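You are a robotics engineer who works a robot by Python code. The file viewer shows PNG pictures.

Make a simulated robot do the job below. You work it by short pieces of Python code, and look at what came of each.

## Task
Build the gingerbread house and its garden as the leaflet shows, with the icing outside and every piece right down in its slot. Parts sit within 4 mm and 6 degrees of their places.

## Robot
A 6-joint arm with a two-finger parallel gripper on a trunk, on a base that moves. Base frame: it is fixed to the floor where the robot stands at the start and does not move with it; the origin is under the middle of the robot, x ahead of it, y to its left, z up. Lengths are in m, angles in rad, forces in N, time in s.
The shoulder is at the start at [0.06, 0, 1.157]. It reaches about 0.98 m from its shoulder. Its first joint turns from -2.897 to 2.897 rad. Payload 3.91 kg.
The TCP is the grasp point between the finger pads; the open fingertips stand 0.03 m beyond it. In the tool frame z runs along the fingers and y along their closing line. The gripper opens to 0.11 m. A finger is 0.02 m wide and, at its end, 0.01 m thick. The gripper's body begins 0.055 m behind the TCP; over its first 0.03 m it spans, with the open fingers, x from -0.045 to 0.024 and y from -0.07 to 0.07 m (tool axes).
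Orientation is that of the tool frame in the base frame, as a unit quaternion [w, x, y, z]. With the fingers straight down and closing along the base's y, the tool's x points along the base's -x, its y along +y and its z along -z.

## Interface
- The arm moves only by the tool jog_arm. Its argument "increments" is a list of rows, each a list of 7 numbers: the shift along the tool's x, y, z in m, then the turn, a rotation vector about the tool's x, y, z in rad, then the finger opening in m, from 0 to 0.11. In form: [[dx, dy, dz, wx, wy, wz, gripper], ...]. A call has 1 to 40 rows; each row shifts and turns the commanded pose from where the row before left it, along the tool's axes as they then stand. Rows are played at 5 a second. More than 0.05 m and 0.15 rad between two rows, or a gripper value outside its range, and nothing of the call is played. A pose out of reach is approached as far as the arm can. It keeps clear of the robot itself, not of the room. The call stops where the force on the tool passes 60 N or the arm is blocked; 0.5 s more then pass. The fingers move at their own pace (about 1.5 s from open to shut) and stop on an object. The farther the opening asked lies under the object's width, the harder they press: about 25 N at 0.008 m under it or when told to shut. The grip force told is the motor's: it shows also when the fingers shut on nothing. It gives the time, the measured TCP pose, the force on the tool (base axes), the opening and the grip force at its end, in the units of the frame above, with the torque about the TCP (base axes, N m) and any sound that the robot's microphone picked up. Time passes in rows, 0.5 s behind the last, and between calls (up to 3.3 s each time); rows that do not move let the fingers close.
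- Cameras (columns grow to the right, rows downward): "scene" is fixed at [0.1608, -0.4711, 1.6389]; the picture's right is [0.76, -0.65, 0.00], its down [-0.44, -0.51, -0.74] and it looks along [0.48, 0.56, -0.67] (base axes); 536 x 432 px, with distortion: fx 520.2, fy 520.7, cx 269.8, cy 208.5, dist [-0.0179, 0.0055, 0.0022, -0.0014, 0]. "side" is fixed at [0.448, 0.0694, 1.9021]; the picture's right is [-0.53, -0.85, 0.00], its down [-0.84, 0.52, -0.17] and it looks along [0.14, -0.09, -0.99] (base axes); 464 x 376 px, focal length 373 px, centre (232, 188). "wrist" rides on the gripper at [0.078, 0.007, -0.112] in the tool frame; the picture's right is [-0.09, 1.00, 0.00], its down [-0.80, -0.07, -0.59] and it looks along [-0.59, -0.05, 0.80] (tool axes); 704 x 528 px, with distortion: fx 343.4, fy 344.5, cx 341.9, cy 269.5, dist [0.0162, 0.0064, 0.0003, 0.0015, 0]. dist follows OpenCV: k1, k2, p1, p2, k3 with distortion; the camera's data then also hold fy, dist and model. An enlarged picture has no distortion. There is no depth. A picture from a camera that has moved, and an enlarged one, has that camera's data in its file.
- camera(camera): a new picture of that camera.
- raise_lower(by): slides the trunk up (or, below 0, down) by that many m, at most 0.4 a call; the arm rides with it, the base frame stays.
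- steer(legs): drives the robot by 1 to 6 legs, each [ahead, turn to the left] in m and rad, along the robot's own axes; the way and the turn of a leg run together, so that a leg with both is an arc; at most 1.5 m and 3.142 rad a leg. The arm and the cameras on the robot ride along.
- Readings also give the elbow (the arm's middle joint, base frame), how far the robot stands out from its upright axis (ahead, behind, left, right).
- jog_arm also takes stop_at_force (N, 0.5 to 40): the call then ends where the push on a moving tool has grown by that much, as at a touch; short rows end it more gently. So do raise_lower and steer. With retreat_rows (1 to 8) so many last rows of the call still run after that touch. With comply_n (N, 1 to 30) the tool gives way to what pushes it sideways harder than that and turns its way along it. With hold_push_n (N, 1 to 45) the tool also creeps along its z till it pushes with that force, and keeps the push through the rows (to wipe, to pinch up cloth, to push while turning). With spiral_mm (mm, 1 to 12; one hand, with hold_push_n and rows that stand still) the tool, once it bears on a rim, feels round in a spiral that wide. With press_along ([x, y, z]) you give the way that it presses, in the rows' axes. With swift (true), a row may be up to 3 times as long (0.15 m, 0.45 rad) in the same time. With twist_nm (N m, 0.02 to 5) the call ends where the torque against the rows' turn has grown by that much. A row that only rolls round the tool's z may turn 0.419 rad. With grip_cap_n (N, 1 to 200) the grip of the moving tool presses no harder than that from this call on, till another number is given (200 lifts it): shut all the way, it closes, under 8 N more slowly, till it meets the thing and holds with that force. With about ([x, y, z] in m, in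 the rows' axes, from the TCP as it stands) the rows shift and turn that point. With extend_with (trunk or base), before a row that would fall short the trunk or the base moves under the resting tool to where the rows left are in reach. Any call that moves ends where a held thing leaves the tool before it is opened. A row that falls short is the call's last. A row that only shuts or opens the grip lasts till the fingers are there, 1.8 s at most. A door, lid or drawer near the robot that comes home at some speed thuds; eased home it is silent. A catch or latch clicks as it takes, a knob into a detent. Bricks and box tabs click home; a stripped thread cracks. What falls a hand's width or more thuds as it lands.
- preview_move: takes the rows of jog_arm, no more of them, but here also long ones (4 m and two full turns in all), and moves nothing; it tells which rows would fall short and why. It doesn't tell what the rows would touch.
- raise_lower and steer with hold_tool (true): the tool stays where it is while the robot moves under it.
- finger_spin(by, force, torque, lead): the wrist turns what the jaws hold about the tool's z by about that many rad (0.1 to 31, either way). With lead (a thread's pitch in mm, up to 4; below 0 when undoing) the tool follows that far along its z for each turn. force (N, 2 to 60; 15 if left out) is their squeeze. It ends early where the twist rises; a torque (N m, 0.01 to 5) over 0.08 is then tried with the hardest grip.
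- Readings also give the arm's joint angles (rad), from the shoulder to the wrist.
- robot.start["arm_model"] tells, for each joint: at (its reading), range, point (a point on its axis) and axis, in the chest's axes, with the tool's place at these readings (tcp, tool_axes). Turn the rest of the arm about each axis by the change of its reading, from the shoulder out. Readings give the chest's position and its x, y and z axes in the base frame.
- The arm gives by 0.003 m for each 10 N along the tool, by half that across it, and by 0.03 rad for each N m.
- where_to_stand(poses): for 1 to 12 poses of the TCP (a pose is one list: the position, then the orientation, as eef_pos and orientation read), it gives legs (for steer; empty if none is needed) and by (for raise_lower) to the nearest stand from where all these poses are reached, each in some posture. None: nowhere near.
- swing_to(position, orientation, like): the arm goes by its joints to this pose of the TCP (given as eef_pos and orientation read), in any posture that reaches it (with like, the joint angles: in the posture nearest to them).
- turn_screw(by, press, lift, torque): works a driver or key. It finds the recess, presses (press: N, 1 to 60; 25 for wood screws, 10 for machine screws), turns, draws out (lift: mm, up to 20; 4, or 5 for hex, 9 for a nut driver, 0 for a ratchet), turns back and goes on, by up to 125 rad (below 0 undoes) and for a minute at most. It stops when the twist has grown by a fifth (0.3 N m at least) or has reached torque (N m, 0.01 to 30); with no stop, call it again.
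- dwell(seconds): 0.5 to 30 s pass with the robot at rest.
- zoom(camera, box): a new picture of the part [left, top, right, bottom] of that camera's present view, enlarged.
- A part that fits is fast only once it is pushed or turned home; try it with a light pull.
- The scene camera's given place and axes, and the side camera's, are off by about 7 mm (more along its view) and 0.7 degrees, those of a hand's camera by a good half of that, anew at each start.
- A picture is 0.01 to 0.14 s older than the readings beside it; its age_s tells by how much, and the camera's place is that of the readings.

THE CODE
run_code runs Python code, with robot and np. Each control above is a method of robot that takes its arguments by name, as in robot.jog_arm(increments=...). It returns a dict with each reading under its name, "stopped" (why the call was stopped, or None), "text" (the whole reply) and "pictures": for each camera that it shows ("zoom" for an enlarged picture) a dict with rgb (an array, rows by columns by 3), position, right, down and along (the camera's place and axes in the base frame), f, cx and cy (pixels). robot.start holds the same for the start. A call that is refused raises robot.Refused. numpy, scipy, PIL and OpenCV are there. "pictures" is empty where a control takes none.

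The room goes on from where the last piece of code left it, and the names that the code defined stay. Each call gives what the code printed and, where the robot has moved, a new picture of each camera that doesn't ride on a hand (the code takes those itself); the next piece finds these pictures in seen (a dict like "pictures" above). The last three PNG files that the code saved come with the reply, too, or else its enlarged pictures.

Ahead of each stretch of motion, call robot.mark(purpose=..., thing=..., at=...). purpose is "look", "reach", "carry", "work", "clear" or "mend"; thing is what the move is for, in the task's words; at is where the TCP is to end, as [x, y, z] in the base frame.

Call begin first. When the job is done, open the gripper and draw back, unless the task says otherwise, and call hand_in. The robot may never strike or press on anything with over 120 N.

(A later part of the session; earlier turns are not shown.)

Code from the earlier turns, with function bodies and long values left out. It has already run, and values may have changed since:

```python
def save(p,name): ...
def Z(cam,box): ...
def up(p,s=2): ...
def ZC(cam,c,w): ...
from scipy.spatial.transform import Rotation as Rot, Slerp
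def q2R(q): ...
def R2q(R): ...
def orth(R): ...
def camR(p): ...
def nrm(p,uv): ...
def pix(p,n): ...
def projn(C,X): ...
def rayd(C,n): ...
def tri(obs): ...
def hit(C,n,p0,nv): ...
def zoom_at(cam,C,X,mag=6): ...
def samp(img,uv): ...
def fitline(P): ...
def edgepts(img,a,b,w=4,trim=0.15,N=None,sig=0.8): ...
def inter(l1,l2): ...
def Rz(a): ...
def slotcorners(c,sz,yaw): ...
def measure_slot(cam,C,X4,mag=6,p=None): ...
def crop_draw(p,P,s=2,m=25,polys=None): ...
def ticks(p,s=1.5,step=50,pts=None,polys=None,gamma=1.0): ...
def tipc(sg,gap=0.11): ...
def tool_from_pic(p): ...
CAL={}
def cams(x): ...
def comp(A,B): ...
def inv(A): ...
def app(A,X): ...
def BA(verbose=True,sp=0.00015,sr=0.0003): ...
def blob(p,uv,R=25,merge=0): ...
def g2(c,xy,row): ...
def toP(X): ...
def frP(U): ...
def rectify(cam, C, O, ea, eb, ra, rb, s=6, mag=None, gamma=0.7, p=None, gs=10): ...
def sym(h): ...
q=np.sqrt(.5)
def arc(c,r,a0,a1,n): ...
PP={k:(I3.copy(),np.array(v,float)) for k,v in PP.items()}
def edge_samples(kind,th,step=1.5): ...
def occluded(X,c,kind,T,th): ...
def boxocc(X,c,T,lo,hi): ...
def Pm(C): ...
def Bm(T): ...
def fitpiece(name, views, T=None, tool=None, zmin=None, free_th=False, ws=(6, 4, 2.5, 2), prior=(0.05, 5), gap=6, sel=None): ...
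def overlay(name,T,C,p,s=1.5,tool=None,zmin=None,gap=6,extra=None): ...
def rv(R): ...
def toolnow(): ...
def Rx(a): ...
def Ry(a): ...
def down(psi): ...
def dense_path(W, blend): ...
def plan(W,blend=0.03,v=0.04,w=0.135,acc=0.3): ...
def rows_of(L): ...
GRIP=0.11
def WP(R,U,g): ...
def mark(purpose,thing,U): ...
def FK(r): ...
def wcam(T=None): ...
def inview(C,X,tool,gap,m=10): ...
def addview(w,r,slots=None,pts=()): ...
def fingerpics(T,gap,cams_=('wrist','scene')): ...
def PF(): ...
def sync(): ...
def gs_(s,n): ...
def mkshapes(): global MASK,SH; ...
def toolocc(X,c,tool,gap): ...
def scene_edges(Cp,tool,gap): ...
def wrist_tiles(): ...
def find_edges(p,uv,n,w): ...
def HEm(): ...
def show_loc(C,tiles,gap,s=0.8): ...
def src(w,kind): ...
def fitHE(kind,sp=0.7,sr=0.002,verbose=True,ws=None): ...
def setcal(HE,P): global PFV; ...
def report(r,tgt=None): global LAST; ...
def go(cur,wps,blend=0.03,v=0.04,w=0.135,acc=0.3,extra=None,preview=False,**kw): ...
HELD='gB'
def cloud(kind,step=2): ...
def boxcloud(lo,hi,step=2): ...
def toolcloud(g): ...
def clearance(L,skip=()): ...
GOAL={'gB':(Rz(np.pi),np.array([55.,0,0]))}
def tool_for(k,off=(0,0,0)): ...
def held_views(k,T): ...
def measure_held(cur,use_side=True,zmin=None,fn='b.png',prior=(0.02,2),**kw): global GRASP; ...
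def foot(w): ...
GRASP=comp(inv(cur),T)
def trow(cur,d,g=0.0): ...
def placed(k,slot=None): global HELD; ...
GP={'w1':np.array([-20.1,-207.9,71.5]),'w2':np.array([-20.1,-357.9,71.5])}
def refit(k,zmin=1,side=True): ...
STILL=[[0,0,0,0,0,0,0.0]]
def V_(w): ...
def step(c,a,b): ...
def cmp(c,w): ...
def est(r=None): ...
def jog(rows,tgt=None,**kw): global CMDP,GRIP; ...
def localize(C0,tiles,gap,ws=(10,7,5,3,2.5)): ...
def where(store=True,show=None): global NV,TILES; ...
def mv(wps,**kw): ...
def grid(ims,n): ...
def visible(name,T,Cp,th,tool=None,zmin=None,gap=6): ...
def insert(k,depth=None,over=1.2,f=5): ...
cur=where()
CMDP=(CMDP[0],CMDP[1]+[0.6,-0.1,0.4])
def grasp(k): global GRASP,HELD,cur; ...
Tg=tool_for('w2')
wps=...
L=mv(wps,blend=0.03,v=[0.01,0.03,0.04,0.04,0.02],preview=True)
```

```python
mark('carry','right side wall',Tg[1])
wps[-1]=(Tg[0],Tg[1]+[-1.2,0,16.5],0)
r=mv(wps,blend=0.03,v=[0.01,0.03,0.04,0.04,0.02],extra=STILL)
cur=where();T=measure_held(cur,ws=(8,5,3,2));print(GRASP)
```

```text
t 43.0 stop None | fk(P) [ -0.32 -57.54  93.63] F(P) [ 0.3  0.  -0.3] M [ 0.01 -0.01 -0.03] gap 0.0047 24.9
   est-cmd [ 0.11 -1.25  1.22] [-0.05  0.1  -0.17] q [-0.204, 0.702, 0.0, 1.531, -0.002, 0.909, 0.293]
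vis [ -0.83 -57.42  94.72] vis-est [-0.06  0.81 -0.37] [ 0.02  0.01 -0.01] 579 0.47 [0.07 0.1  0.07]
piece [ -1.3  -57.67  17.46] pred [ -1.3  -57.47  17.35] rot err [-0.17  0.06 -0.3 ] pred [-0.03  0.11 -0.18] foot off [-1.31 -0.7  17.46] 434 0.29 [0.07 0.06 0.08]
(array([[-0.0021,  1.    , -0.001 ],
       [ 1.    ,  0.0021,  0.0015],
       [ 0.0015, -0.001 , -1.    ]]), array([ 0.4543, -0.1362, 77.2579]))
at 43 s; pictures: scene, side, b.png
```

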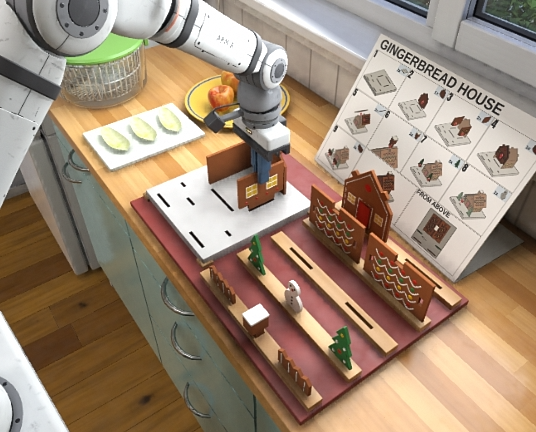

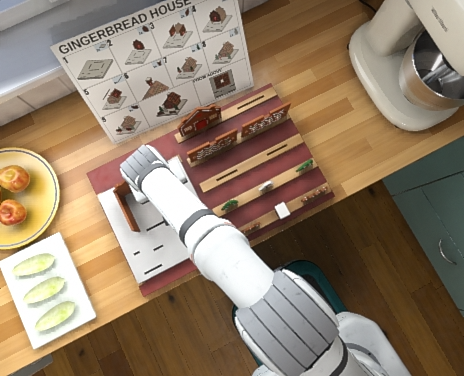

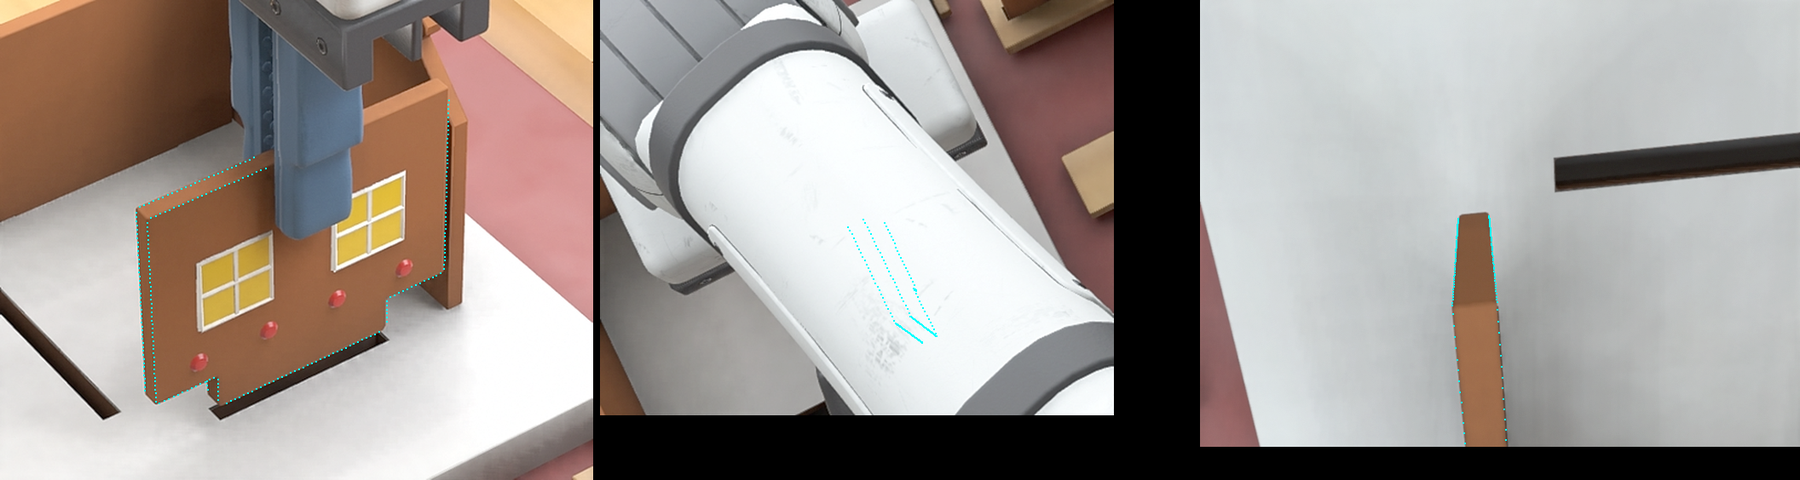

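```python
T=measure_held(cur,use_side=False,fn=None)
r=insert('w2',over=1.5)
cur=where();T=measure_held(cur,use_side=False,zmin=1)
```

```text
piece [ -1.29 -57.66  17.46] pred [ -1.3  -57.67  17.46] rot err [-0.17  0.07 -0.29] pred [-0.17  0.06 -0.3 ] foot off [-1.3  -0.7  17.46] 402 0.25 [0.07 0.06 0.08]
t 45.7 stop stopped in row 9: the force on the tool changed by as much as was asked; the commanded pose now lies on the row's line, as far along as the tool got | fk(P) [  1.37 -55.82  76.88] F(P) [-0.2 -0.2  0.2] M [-0.03 -0.01  0.  ] gap 0.0047 25.0
    {'stopped in row 9': "the force on the tool changed by as much as was asked; the commanded pose now lies on the row's line, as far along as the tool got"}
   est-cmd [0. 0. 0.] [0. 0. 0.] q [-0.206, 0.73, 0.0, 1.531, -0.002, 0.88, 0.293]
vis [  0.76 -56.56  77.22] vis-est [-0.93  0.07  0.04] [ 0.02  0.03 -0.05] 474 0.47 [0.07 0.09 0.06]
piece [  0.49 -56.81   0.19] pred [  0.4  -56.86  -0.04] rot err [-0.17 -0.01 -0.2 ] pred [-0.21 -0.01 -0.27] foot off [0.49 0.15 0.19] 322 0.22 [0.1  0.05 0.12]
at 46 s; pictures: scene, side, b.png
```

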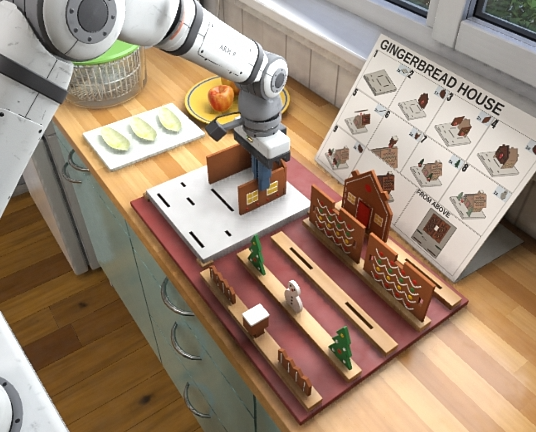

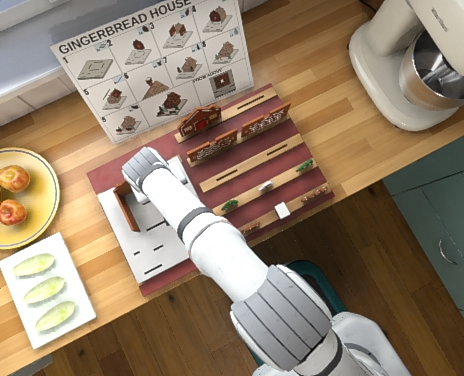

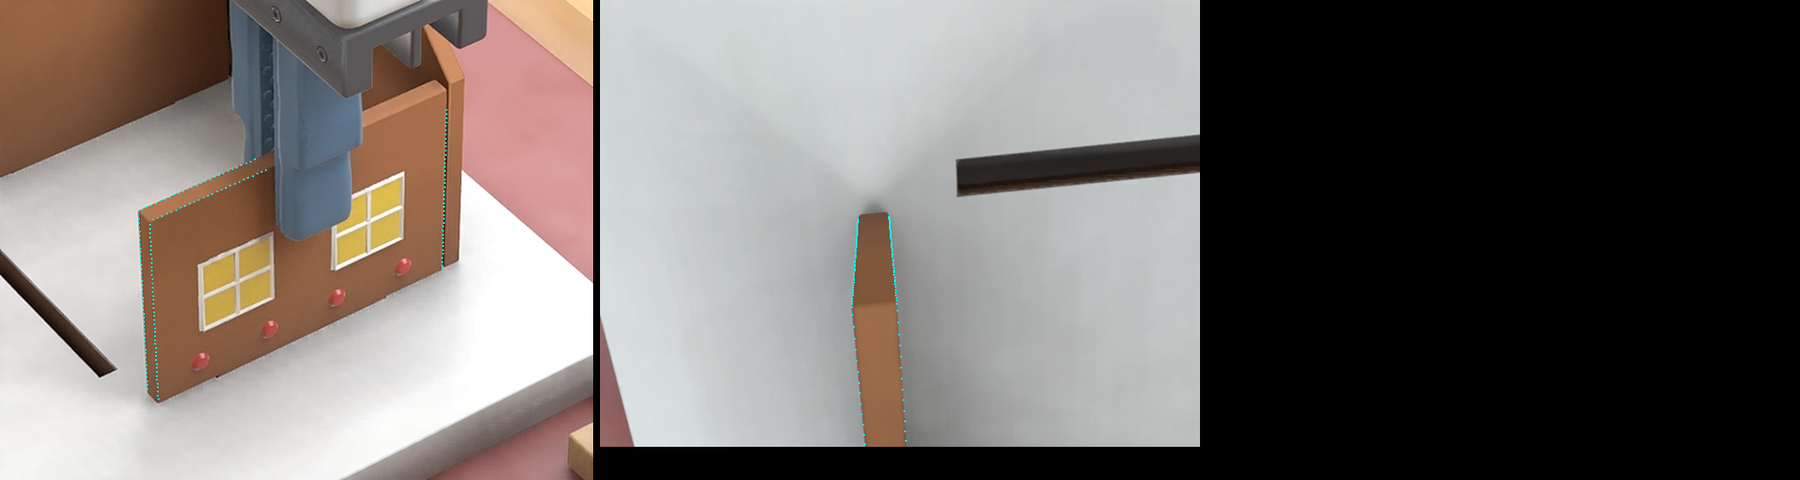

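```python
CMDP=(Tg[0],np.r_[Tg[1][:2]+[0.1,0.7],cur[1][2]-0.3])
import re
def jog(rows,tgt=None,**kw):
    global GRIP,CMDP
    r=robot.jog_arm(increments=rows,**kw);report(r,None);n=len(rows)
    if r['stopped']:
        m=re.search(r'row (\d+)',r['stopped']);n=int(m.group(1)) if m else n
    GRIP=rows[n-1][6]
    for x in rows[:n]: CMDP=comp(CMDP,(Rot.from_rotvec(x[3:6]).as_matrix(),np.array(x[:3])*1000))
    e=est(r)
    if r['stopped']:
        d=CMDP[0]@np.array(rows[n-1][:3])
        if np.linalg.norm(d)>0: d/=np.linalg.norm(d);CMDP=(CMDP[0],CMDP[1]+d*(d@(e[1]-CMDP[1])))
    print('   est-cmd',(e[1]-CMDP[1]).round(2),rv(e[0]@CMDP[0].T).round(2),'q',r['joint angles'])
    return r
placed('w2','right')
GP['gF']=np.array([130,-207.9,124.])
wps=[(CMDP[0],CMDP[1]+[-3,0,45],0.03),(down(15),(8,-85,185),0.03),(down(90),GP['gF']+[0,0,85],0.03),(down(90),GP['gF'],0.024)]
mark('clear','right side wall',CMDP[1]+[0,0,50])
r=jog([[0,0,0,0,0,0,0.03]])
L=mv(wps,blend=0.035,v=[0.03,0.04,0.04,0.025],preview=True);clearance(L)
```

```text
t 46.7 stop None | fk(P) [  1.56 -55.81  76.82] F(P) [-0.8 -0.1  0. ] M [ 0.03  0.   -0.04] gap 0.03 0.1
    {'mean force': [-0.08, -0.14, 0.06]}
   est-cmd [ 1.53 -0.26  0.03] [-0.09  0.01 -0.11] q [-0.206, 0.73, 0.0, 1.531, -0.002, 0.88, 0.293]
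19 every row is in reach
T:gB 8 | T:w2 12 | T:w2 12 | T:w2 30 | T:gB 48 |  |  |  |  |  |  | T:gF 58 | T:gF 52 | T:gF 52 | T:gF 50 | T:gF 44 | T:gF 22 | T:gF 10 | T:gF 9 | T:gF 9
at 47 s; pictures: scene, side
```

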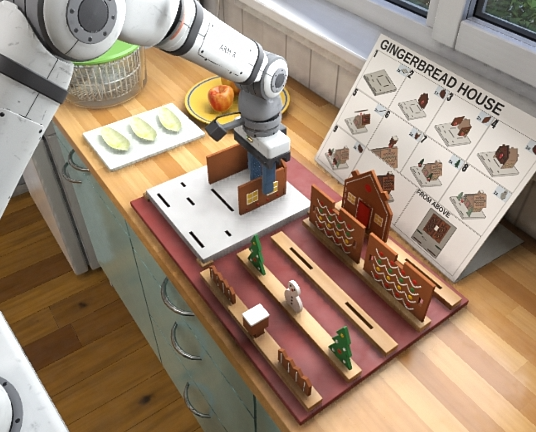

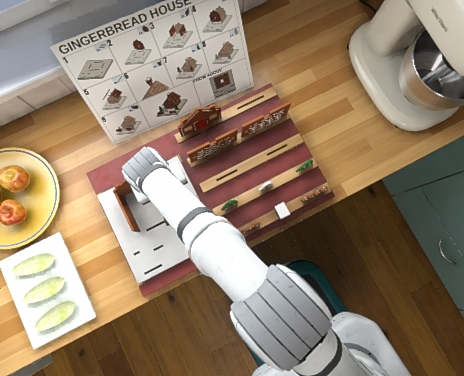

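```python
mark('reach','front gable wall',GP['gF'])
r=mv(wps,blend=0.035,v=[0.03,0.04,0.04,0.025])
cur=where();print(rv(cur[0]@down(90).T));refit('gB');refit('w2')
up(Z('wrist',[235,100,470,320]),0.7).save('a.png')
```

```text
t 51.0 stop None | fk(P) [ 130.9  -207.    124.87] F(P) [0.3 0.3 0.7] M [0.03 0.03 0.03] gap 0.0259 0.0
   est-cmd [ 0.08 -1.12 -0.15] [-0.05  0.16  0.27] q [0.054, 0.951, 0.0, 0.958, 0.0, 1.234, -1.545]
vis [ 130.24 -208.3   124.25] vis-est [0.15 0.72 0.41] [ 0.03 -0.04 -0.04] 770 0.26 [0.03 0.08 0.05]
[-0.0194  0.1239  0.2268]
gB [54.97  0.36 -0.08] [-0.07  0.1   0.08] 545 0.24
w2 [  0.26 -57.12   0.29] [-0.17  0.05 -0.13] 466 0.25
at 51 s; pictures: scene, side, a.png
```

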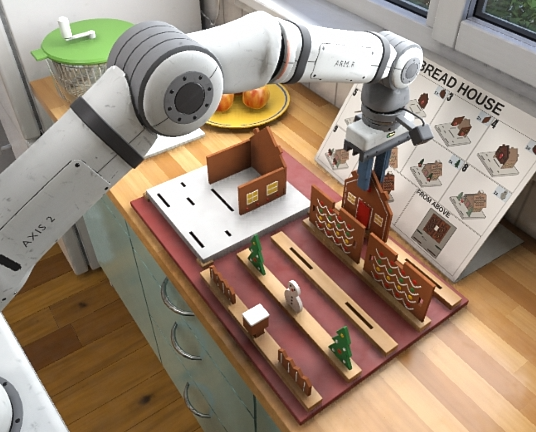

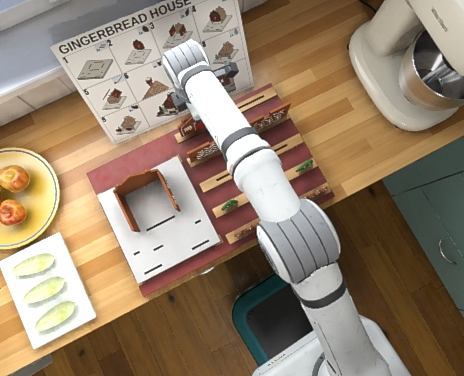

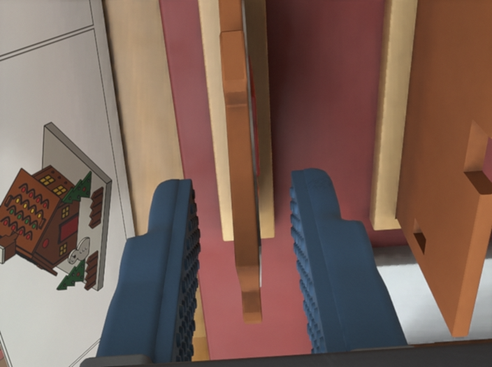

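```python
grasp('gF')
Tg=tool_for('gF');print(Tg)
wps=[(CMDP[0],CMDP[1]+[0,0,22],0),(CMDP[0],CMDP[1]+[0,0,135],0),(Tg[0],Tg[1]+[-10,-80,120],0),(Tg[0],Tg[1]+[-16,0,70],0),(Tg[0],Tg[1]+[-1.5,0,16.5],0)]
L=mv(wps,blend=0.04,v=[0.01,0.035,0.04,0.035,0.02],preview=True);clearance(L)
```

```text
t 51.9 stop None | fk(P) [ 130.89 -207.    124.18] F(P) [-1.   0.6 -0.6] M [ 0.02  0.02 -0.02] gap 0.0052 24.5
    {'mean force': [-0.06, -0.09, -0.19]}
   est-cmd [ 0.22 -1.11 -0.5 ] [-0.01  0.18  0.19] q [0.054, 0.953, 0.0, 0.956, 0.0, 1.236, -1.545]
vis [ 130.5  -208.43  124.08] vis-est [0.28 0.57 0.58] [-0.01 -0.02 -0.01] 474 0.25 [0.05 0.07 0.12]
[ -0.5426   0.0609 129.4423]
(array([[ 0.   , -1.   ,  0.001],
       [-1.   , -0.   , -0.001],
       [ 0.001, -0.001, -1.   ]]), array([-55.02  ,  -0.4169, 129.4437]))
19 every row is in reach
T:r1 60 |  |  |  |  |  |  |  |  H:r1 44 |  H:r1 33 |  H:r1 40 |  H:w2 46 |  H:w2 40 |  H:w2 32 |  H:w2 20 |  H:w2 16 |  H:w2 14 |  H:w2 9 |  H:w2 5 |  H:w2 3
at 52 s; pictures: scene, side, a.png
```

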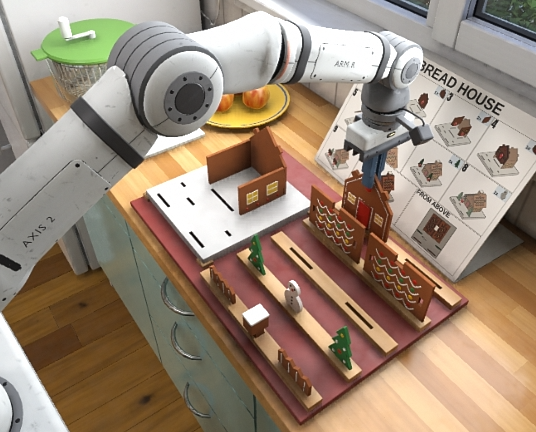

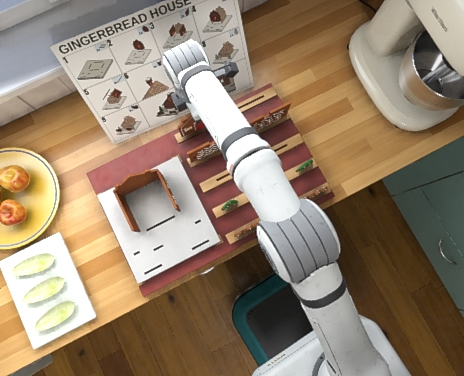

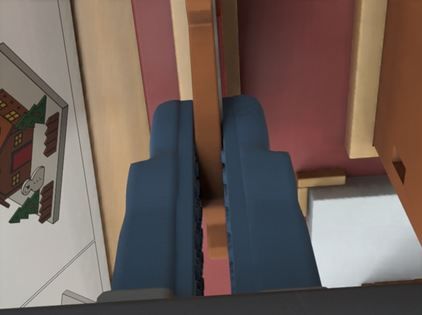

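```python
mark('carry','front gable wall',Tg[1])
r=mv(wps,blend=0.04,v=[0.01,0.035,0.04,0.035,0.02],extra=STILL)
cur=where();T=measure_held(cur,use_side=False,ws=(8,5,3,2));print(GRASP)
```

```text
t 56.2 stop None | fk(P) [-56.6   -0.14 146.38] F(P) [-0.2 -0.1 -0.7] M [0.01 0.   0.02] gap 0.0052 24.8
   est-cmd [-0.92 -0.7  -0.45] [0.08 0.19 0.26] q [-0.328, 0.562, 0.0, 1.623, 0.002, 0.958, -1.164]
vis [-57.15  -1.53 146.25] vis-est [ 0.29 -0.42  0.75] [ 0.01  0.   -0.05] 823 0.27 [0.07 0.06 0.04]
piece [-57.17  -1.32  16.92] pred [-57.58  -0.93  16.8 ] rot err [-0.1   0.    0.17] pred [0.08 0.2  0.21] foot off [-2.17 -1.34 16.92] 469 0.22 [0.05 0.11 0.11]
(array([[ 0.0007, -1.    , -0.0022],
       [-1.    , -0.0007,  0.0025],
       [-0.0025,  0.0022, -1.    ]]), array([ -0.1522,  -0.3003, 129.3293]))
at 56 s; pictures: scene, side, b.png
```

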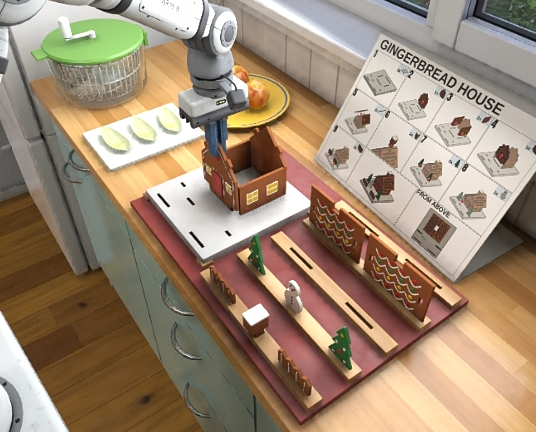

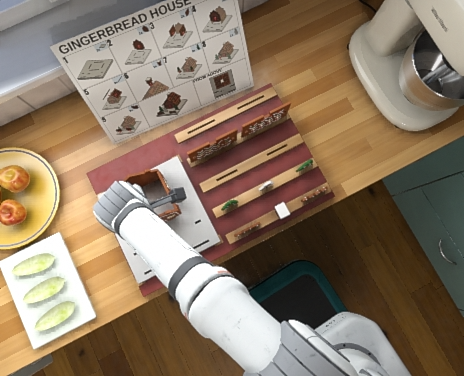

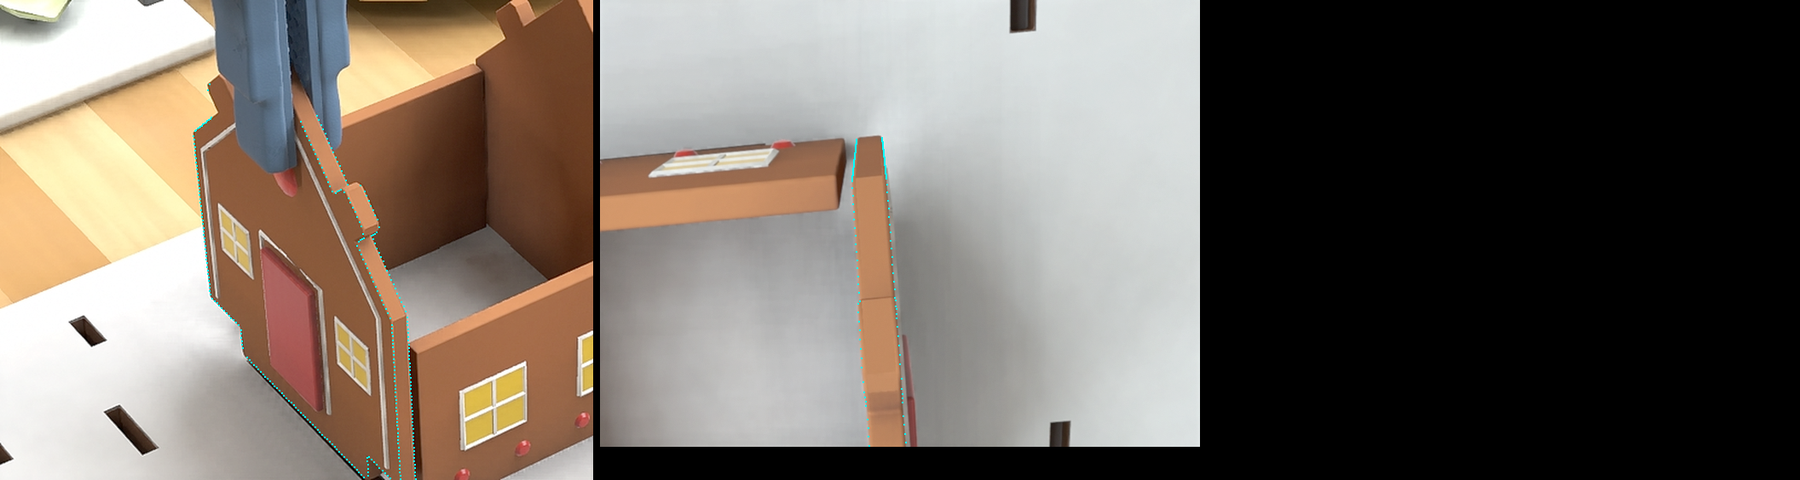

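```python
def align(k,h=14):
    T=PP[k];G=GOAL[k];e=app(T,[0,0,-12])-app(G,[0,0,-12])
    return jog([trow(CMDP,np.array([-e[0],-e[1],h-e[2]])/2)]*2)
def off(k): return app(PP[k],[0,0,-12])-app(GOAL[k],[0,0,-12])
r=align('gF');cur=where();T=measure_held(cur,use_side=False)
if np.abs(off('gF')[:2]).max()<1:
    r=insert('gF',over=1.3);cur=where();T=measure_held(cur,use_side=False,zmin=1)
```

```text
t 57.0 stop None | fk(P) [-53.62   1.09 142.31] F(P) [-0.1  0.2 -1.2] M [ 0.01 -0.03 -0.02] gap 0.0052 24.9
   est-cmd [ 0.66 -1.28 -0.86] [0.06 0.23 0.2 ] q [-0.328, 0.574, 0.0, 1.614, 0.002, 0.956, -1.162]
vis [-54.21  -0.05 142.7 ] vis-est [-0.51  0.31  0.53] [ 0.01 -0.    0.01] 738 0.26 [0.08 0.06 0.04]
piece [-54.28   0.32  13.11] pred [-54.28   0.15  13.37] rot err [-0.08  0.02  0.22] pred [-0.11  0.03  0.18] foot off [ 0.72  0.31 13.11] 529 0.24 [0.05 0.11 0.11]
t 58.8 stop None | fk(P) [-54.33   0.91 129.86] F(P) [0.  0.9 1.3] M [-0.03  0.01 -0.01] gap 0.0052 24.9
   est-cmd [ 0.45 -0.95  0.79] [0.07 0.2  0.2 ] q [-0.328, 0.588, 0.0, 1.628, 0.002, 0.927, -1.162]
vis [-55.05   0.   129.44] vis-est [-0.44  0.34  0.03] [-0.01  0.04  0.02] 753 0.28 [0.07 0.06 0.04]
piece [-54.98   0.22   0.12] pred [-55.15   0.36  -0.16] rot err [-0.07 -0.04  0.19] pred [-0.09  0.03  0.23] foot off [0.03 0.21 0.12] 455 0.23 [0.05 0.11 0.11]
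at 59 s; pictures: scene, side, b.png
```

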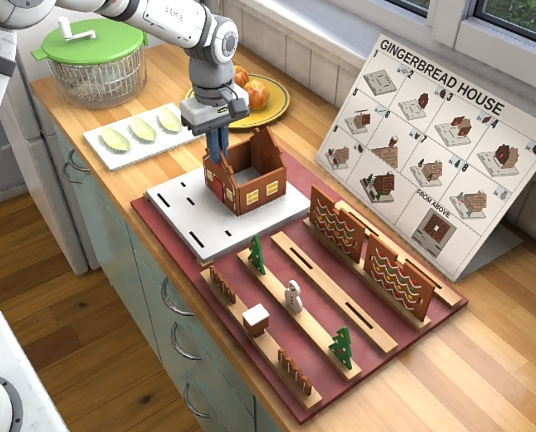

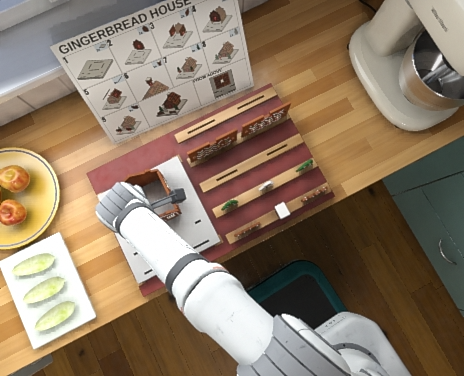

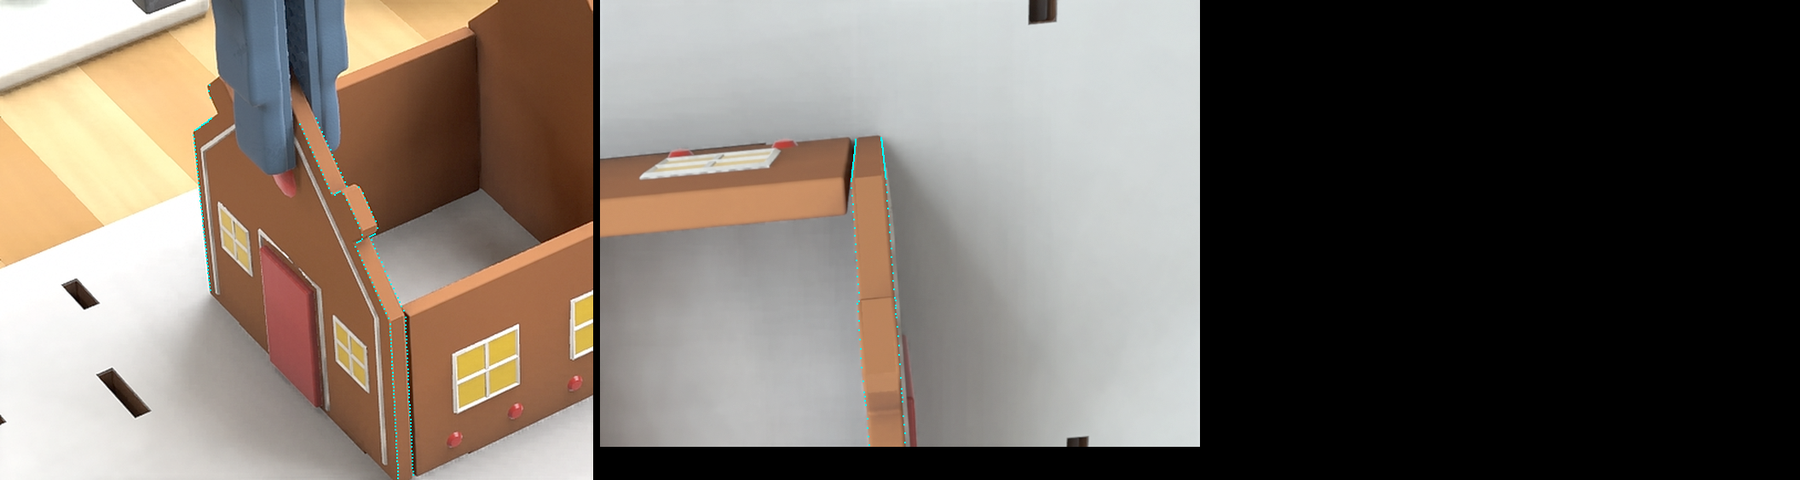

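```python
Cw=Bm(comp(cur,HEm()))
a=rectify('wrist',Cw,app(cur,[10,0,0]),cur[0][:,1],-cur[0][:,2],(-25,25),(-35,25),14,gs=5)
a2=rectify('scene',CAL['scene'],app(cur,[10,0,0]),-cur[0][:,1],-cur[0][:,2],(-25,25),(-35,25),14,gs=5,mag=10)
grid([a,a2],2).save('a.png')
```

```text
at 59 s; pictures: a.png
```

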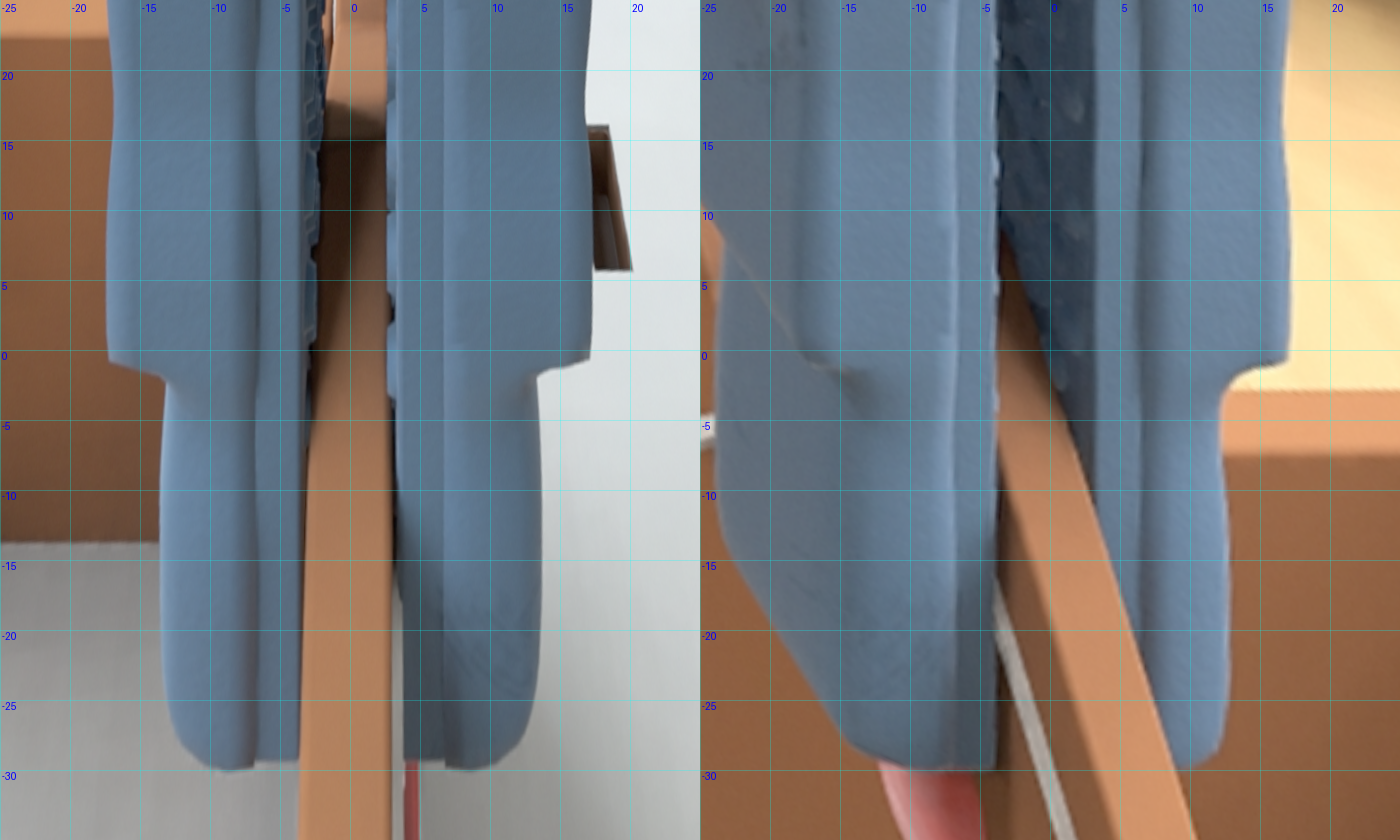

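```python
FING=np.vstack([boxcloud((-10.5,0,1.5),(10.5,11,30),1.5),boxcloud((-11,0,-55),(11,15,1.5),2)])
placed('gF','front')
GP['r1']=np.array([55,-207.9,76.5])
wps=[(CMDP[0],CMDP[1]+[0,0,65],0.03),(down(90),GP['r1']+[0,0,100],0.03),(down(90),GP['r1'],0.024)]
mark('clear','front gable wall',CMDP[1]+[0,0,60])
r=jog([[0,0,0,0,0,0,0.03]])
L=mv(wps,blend=0.03,v=[0.03,0.04,0.025],preview=True);clearance(L)
mark('reach','roof panel',GP['r1'])
r=mv(wps,blend=0.03,v=[0.03,0.04,0.025])
cur=where();print(rv(cur[0]@down(90).T));refit('gB');refit('gF')
up(Z('wrist',[235,100,470,320]),0.7).save('a.png')
```

```text
t 59.6 stop None | fk(P) [-54.2    0.9  128.79] F(P) [-0.2  0.7  0.4] M [-0.01  0.03 -0.04] gap 0.0305 0.1
    {'mean force': [0.06, 0.14, -0.08]}
   est-cmd [ 0.5  -1.09  0.19] [0.08 0.19 0.26] q [-0.328, 0.59, 0.0, 1.628, 0.002, 0.925, -1.164]
15 every row is in reach
T:gF 12 | T:gF 12 | T:gF 12 | T:gF 20 | T:gF 34 | T:gF 51 |  |  |  |  | T:r1 56 | T:r1 34 | T:r1 14 | T:r1 10 | T:r1 9 | T:r1 9
t 63.1 stop None | fk(P) [  55.84 -207.66   75.7 ] F(P) [-0.5 -1.3  0.4] M [ 0.   -0.01  0.01] gap 0.0248 0.2
   est-cmd [-0.11 -0.67 -1.35] [-0.05 -0.05  0.41] q [0.051, 0.796, 0.0, 1.405, -0.002, 0.939, -1.543]
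vis [  55.01 -208.32   75.48] vis-est [0.12 0.25 0.33] [-0.02  0.03 -0.06] 332 0.27 [0.05 0.05 0.39]
[-0.0736 -0.0161  0.3508]
gB [54.95  0.35 -0.1 ] [-0.08  0.13  0.07] 545 0.24
gF [-54.9    0.27  -0.13] [-0.   -0.03  0.13] 647 0.23
at 63 s; pictures: scene, side, a.png
```

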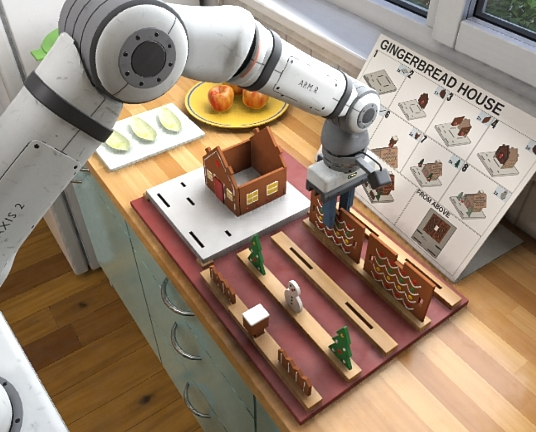

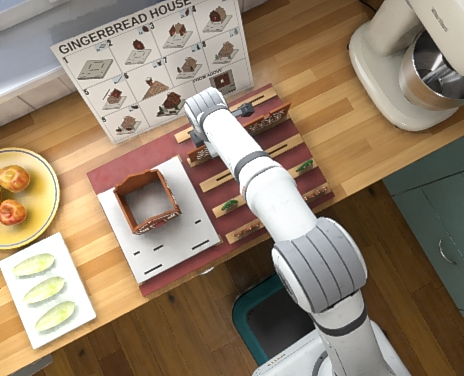

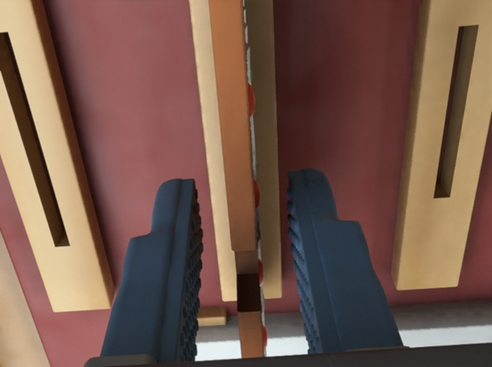

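```python
grasp('r1')
SH['roof'][0][SH['roof'][0][:,1]==-97,1]=-99
nL=np.array([0,q,q]);sL=np.array([0,q,-q]);nR=np.array([0,-q,q]);sR=np.array([0,-q,-q]);APEX=np.array([0,0.25,129.9])
def frame(n,s): return np.array([-n,np.cross(-s,-n),-s]).T
GOAL['r1']=(frame(nL,sL),APEX+3*nL+0.6*sL);GOAL['r2']=(frame(nR,sR),APEX+3*nR+0.6*sR)
Tg=tool_for('r1');print(Tg)
wps=[(CMDP[0],CMDP[1]+[0,0,22],0),(CMDP[0],CMDP[1]+[0,0,95],0),(Rot.from_rotvec([0.35,0,0]).as_matrix()@down(35),(20,-110,255),0),(Tg[0],Tg[1]+[0,25,100],0),(Tg[0],Tg[1]+45*nL,0),(Tg[0],Tg[1]+14*nL,0)]
vs=[0.01,0.035,0.04,0.04,0.03,0.015]
L=mv(wps,blend=0.04,v=vs,preview=True);clearance(L)
```

```text
t 63.8 stop None | fk(P) [  56.04 -208.37   76.34] F(P) [-0.6 -0.3 -0.7] M [-0.02  0.02  0.  ] gap 0.0059 25.0
    {'mean force': [0.04, -0.18, -0.41]}
   est-cmd [ 0.1  -1.01 -0.81] [-0.05 -0.02 -0.12] q [0.052, 0.796, 0.0, 1.403, -0.002, 0.942, -1.534]
vis [  55.21 -208.73   75.64] vis-est [ 0.11  0.19 -0.05] [-0.03 -0.01 -0.  ] 100 0.28 [0.06 0.05 0.6 ]
[-0.7784  0.1443 -5.8665]
(array([[-1.    , -0.    , -0.0016],
       [-0.0011,  0.7078,  0.7064],
       [ 0.0011,  0.7064, -0.7078]]), array([ -0.7878,   6.9571, 127.4638]))
25 every row is in reach
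 H:r2 15 |  H:r2 15 |  H:r2 15 |  H:r2 15 |  H:r2 16 |  H:r2 16 |  H:r2 22 |  H:r2 36 |  H:r2 56 |  H:gB 55 |  H:gB 52 |  H:gB 54 |  |  |  |  H:gB 51 |  H:gF 41 |  H:gF 26 |  H:gF 46 |  |  |  H:gB 53 | T:gF 51 H:gB 38 | T:gB 43 H:gB 25 | T:gF 40 H:gB 11 | T:gF 40 H:gB 5
at 64 s; pictures: scene, side, a.png
```

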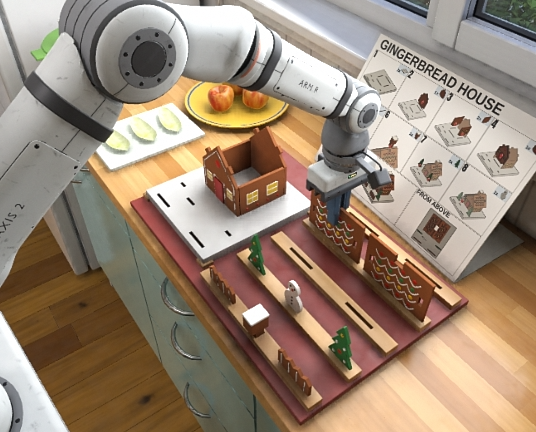

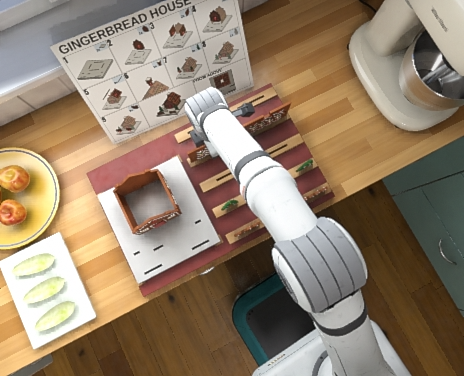

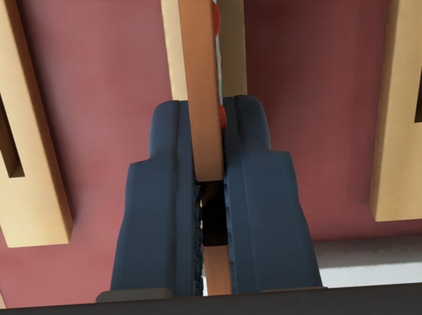

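```python
mark('carry','left roof panel',Tg[1])
wps[3]=(Tg[0],Tg[1]+[0,28,104],0)
r=mv(wps,blend=0.04,v=vs,extra=STILL)
cur=where(show='a.png');T=measure_held(cur,ws=(8,5,3,2));print(GRASP)
```

```text
t 69.3 stop None | fk(P) [ -0.79  17.41 136.49] F(P) [-0.5  0.3 -0.6] M [0.01 0.01 0.01] gap 0.0059 25.4
   est-cmd [-1.49 -0.16 -0.79] [-0.13  0.38  0.22] q [-0.089, 0.695, 0.0, 1.599, 0.99, 0.984, -0.464]
vis [ -0.93  16.6  136.17] vis-est [ 1.35 -0.09 -0.41] [ 0.01 -0.    0.05] 427 0.38 [0.04 0.06 0.06]
piece [ -0.16  12.27 140.65] pred [ -0.1   12.45 140.31] rot err [-0.08  0.43  0.4 ] pred [-0.12  0.37  0.27] foot off [-0.67  9.42  9.01] 754 0.23 [0.07 0.05 0.08]
(array([[-0.0009, -1.    , -0.0006],
       [-1.    ,  0.0009, -0.0015],
       [ 0.0015,  0.0006, -1.    ]]), array([-0.7069,  0.0873, -6.2427]))
at 69 s; pictures: scene, side, a.png, b.png
```

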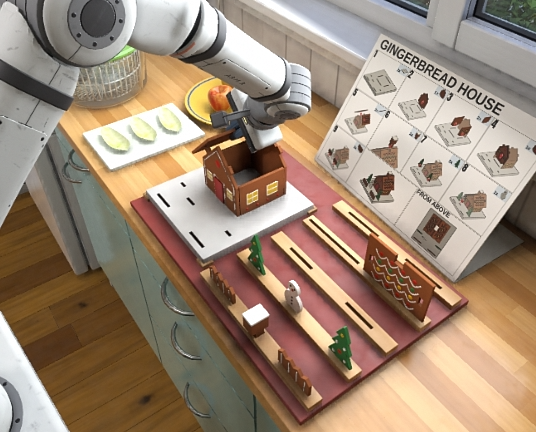

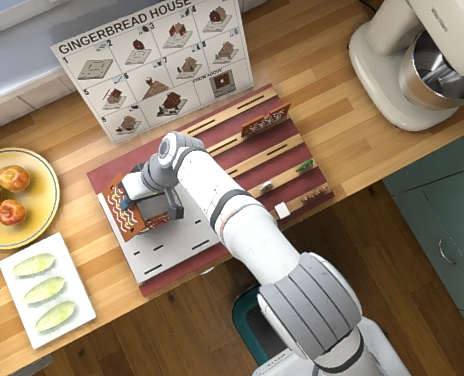

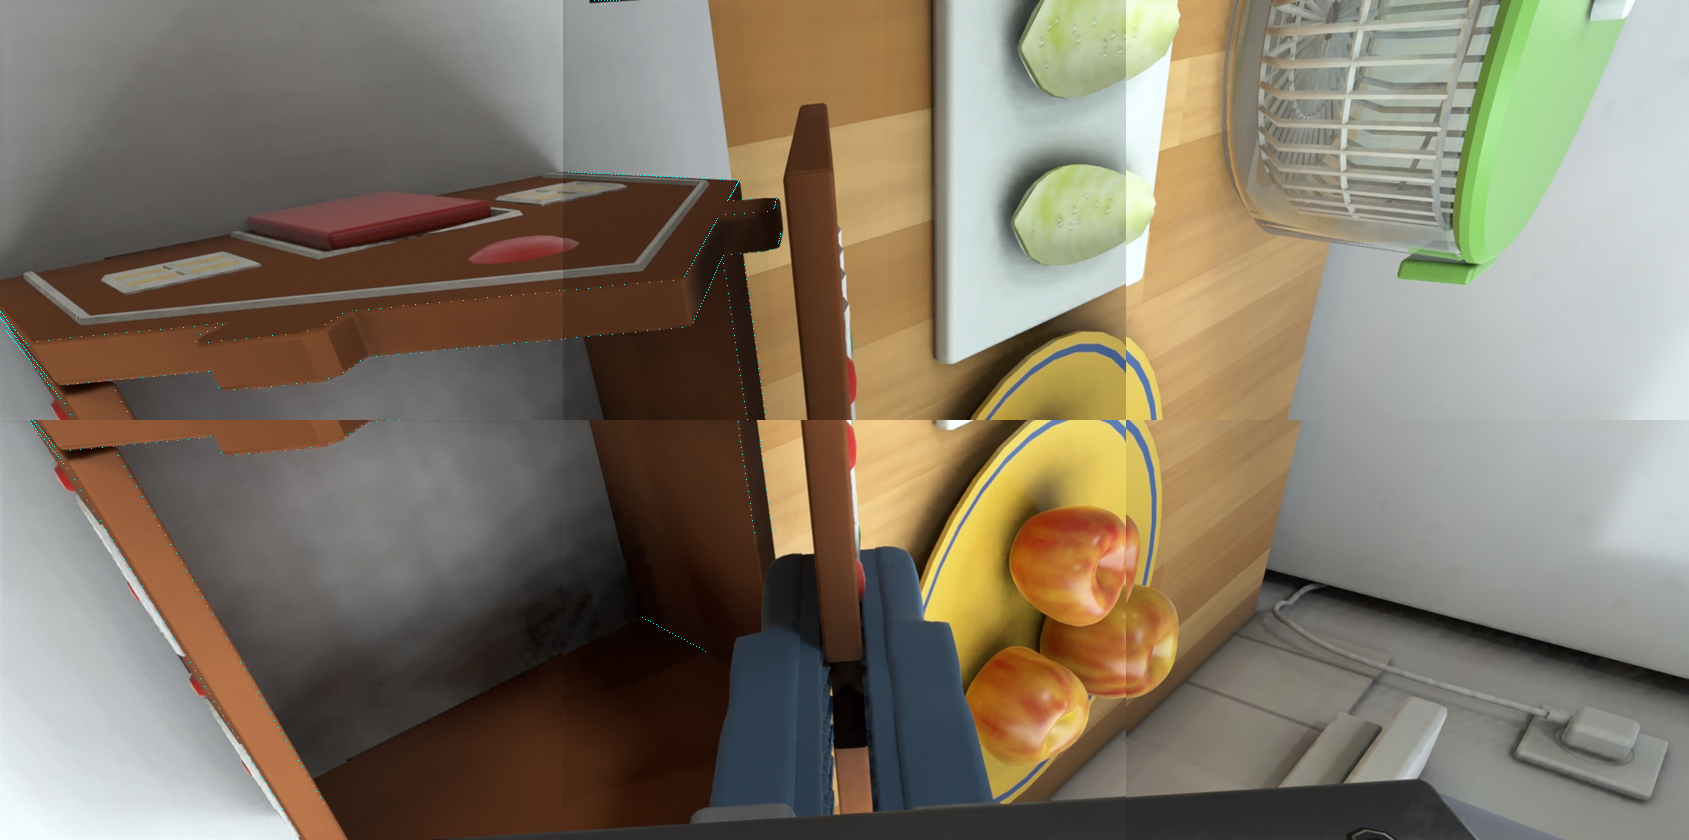

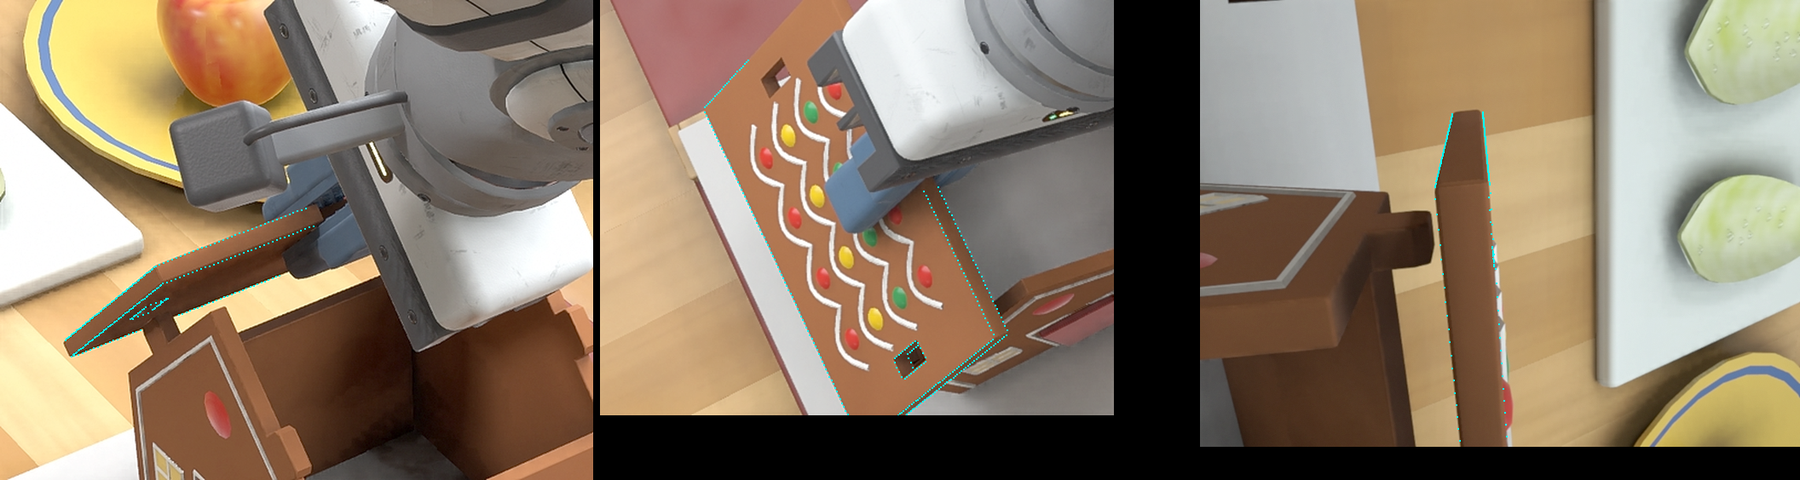

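```python
def roof_err(k,G=None):
    G=G or GOAL[k];T=PP[k];n=-GOAL[k][0][:,0];s=-GOAL[k][0][:,2];o=[]
    for y in(-55,55):
        e=app(T,[3,y,-49.65])-app(G,[3,y,-49.65]);o.append([e[0],e@s,e@n])
    e=app(T,[3,0,0])-app(G,[3,0,0]);e2=app(T,[3,0,-84.5])-app(G,[3,0,-84.5])
    print('holes (u,s,n)',np.round(o,2).tolist(),'ridge n',round(e@n,2),'eave n',round(e2@n,2));return np.array(o)
def correct(k,Tp,pivot,gain=0.6,v=0.003,**kw):
    # move held piece toward pose Tp: full shift of the pivot, part of the turn
    T=PP[k];dR=Rot.from_rotvec(gain*Rot.from_matrix(Tp[0]@T[0].T).as_rotvec()).as_matrix();a=app(T,pivot);b=app(Tp,pivot)
    return go(cur,[(dR@cur[0],b+dR@(cur[1]-a),0)],v=v,**kw)
roof_err('r1')
G=GOAL['r1']
r=correct('r1',(G[0],G[1]+11*nL),[3,0,-49.65])
cur=where();T=measure_held(cur);e=roof_err('r1')
```

```text
holes (u,s,n) [[-0.67, -0.27, 13.05], [-0.67, 0.85, 13.01]] ridge n 13.1 eave n 12.97
t 70.3 stop None | fk(P) [ -0.2  16.3 135.2] F(P) [ 0.3  0.7 -0.2] M [ 0.   -0.01  0.02] gap 0.0059 25.3
   est-cmd [ 0.04 -0.51 -0.69] [0.21 0.34 0.02] q [-0.086, 0.695, 0.0, 1.606, 1.004, 0.977, -0.478]
vis [ -0.22  14.19 135.14] vis-est [ 0.12 -0.49 -0.27] [-0.   -0.03  0.  ] 524 0.3 [0.04 0.06 0.06]
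piece [  0.62  10.25 139.17] pred [  0.48   9.82 139.6 ] rot err [ 0.22  0.05 -0.11] pred [ 0.29  0.1  -0.09] foot off [0.66 7.59 7.7 ] 752 0.27 [0.09 0.05 0.08]
holes (u,s,n) [[0.66, -0.03, 10.92], [0.65, -0.11, 10.7]] ridge n 10.62 eave n 10.94
at 70 s; pictures: scene, side, b.png
```

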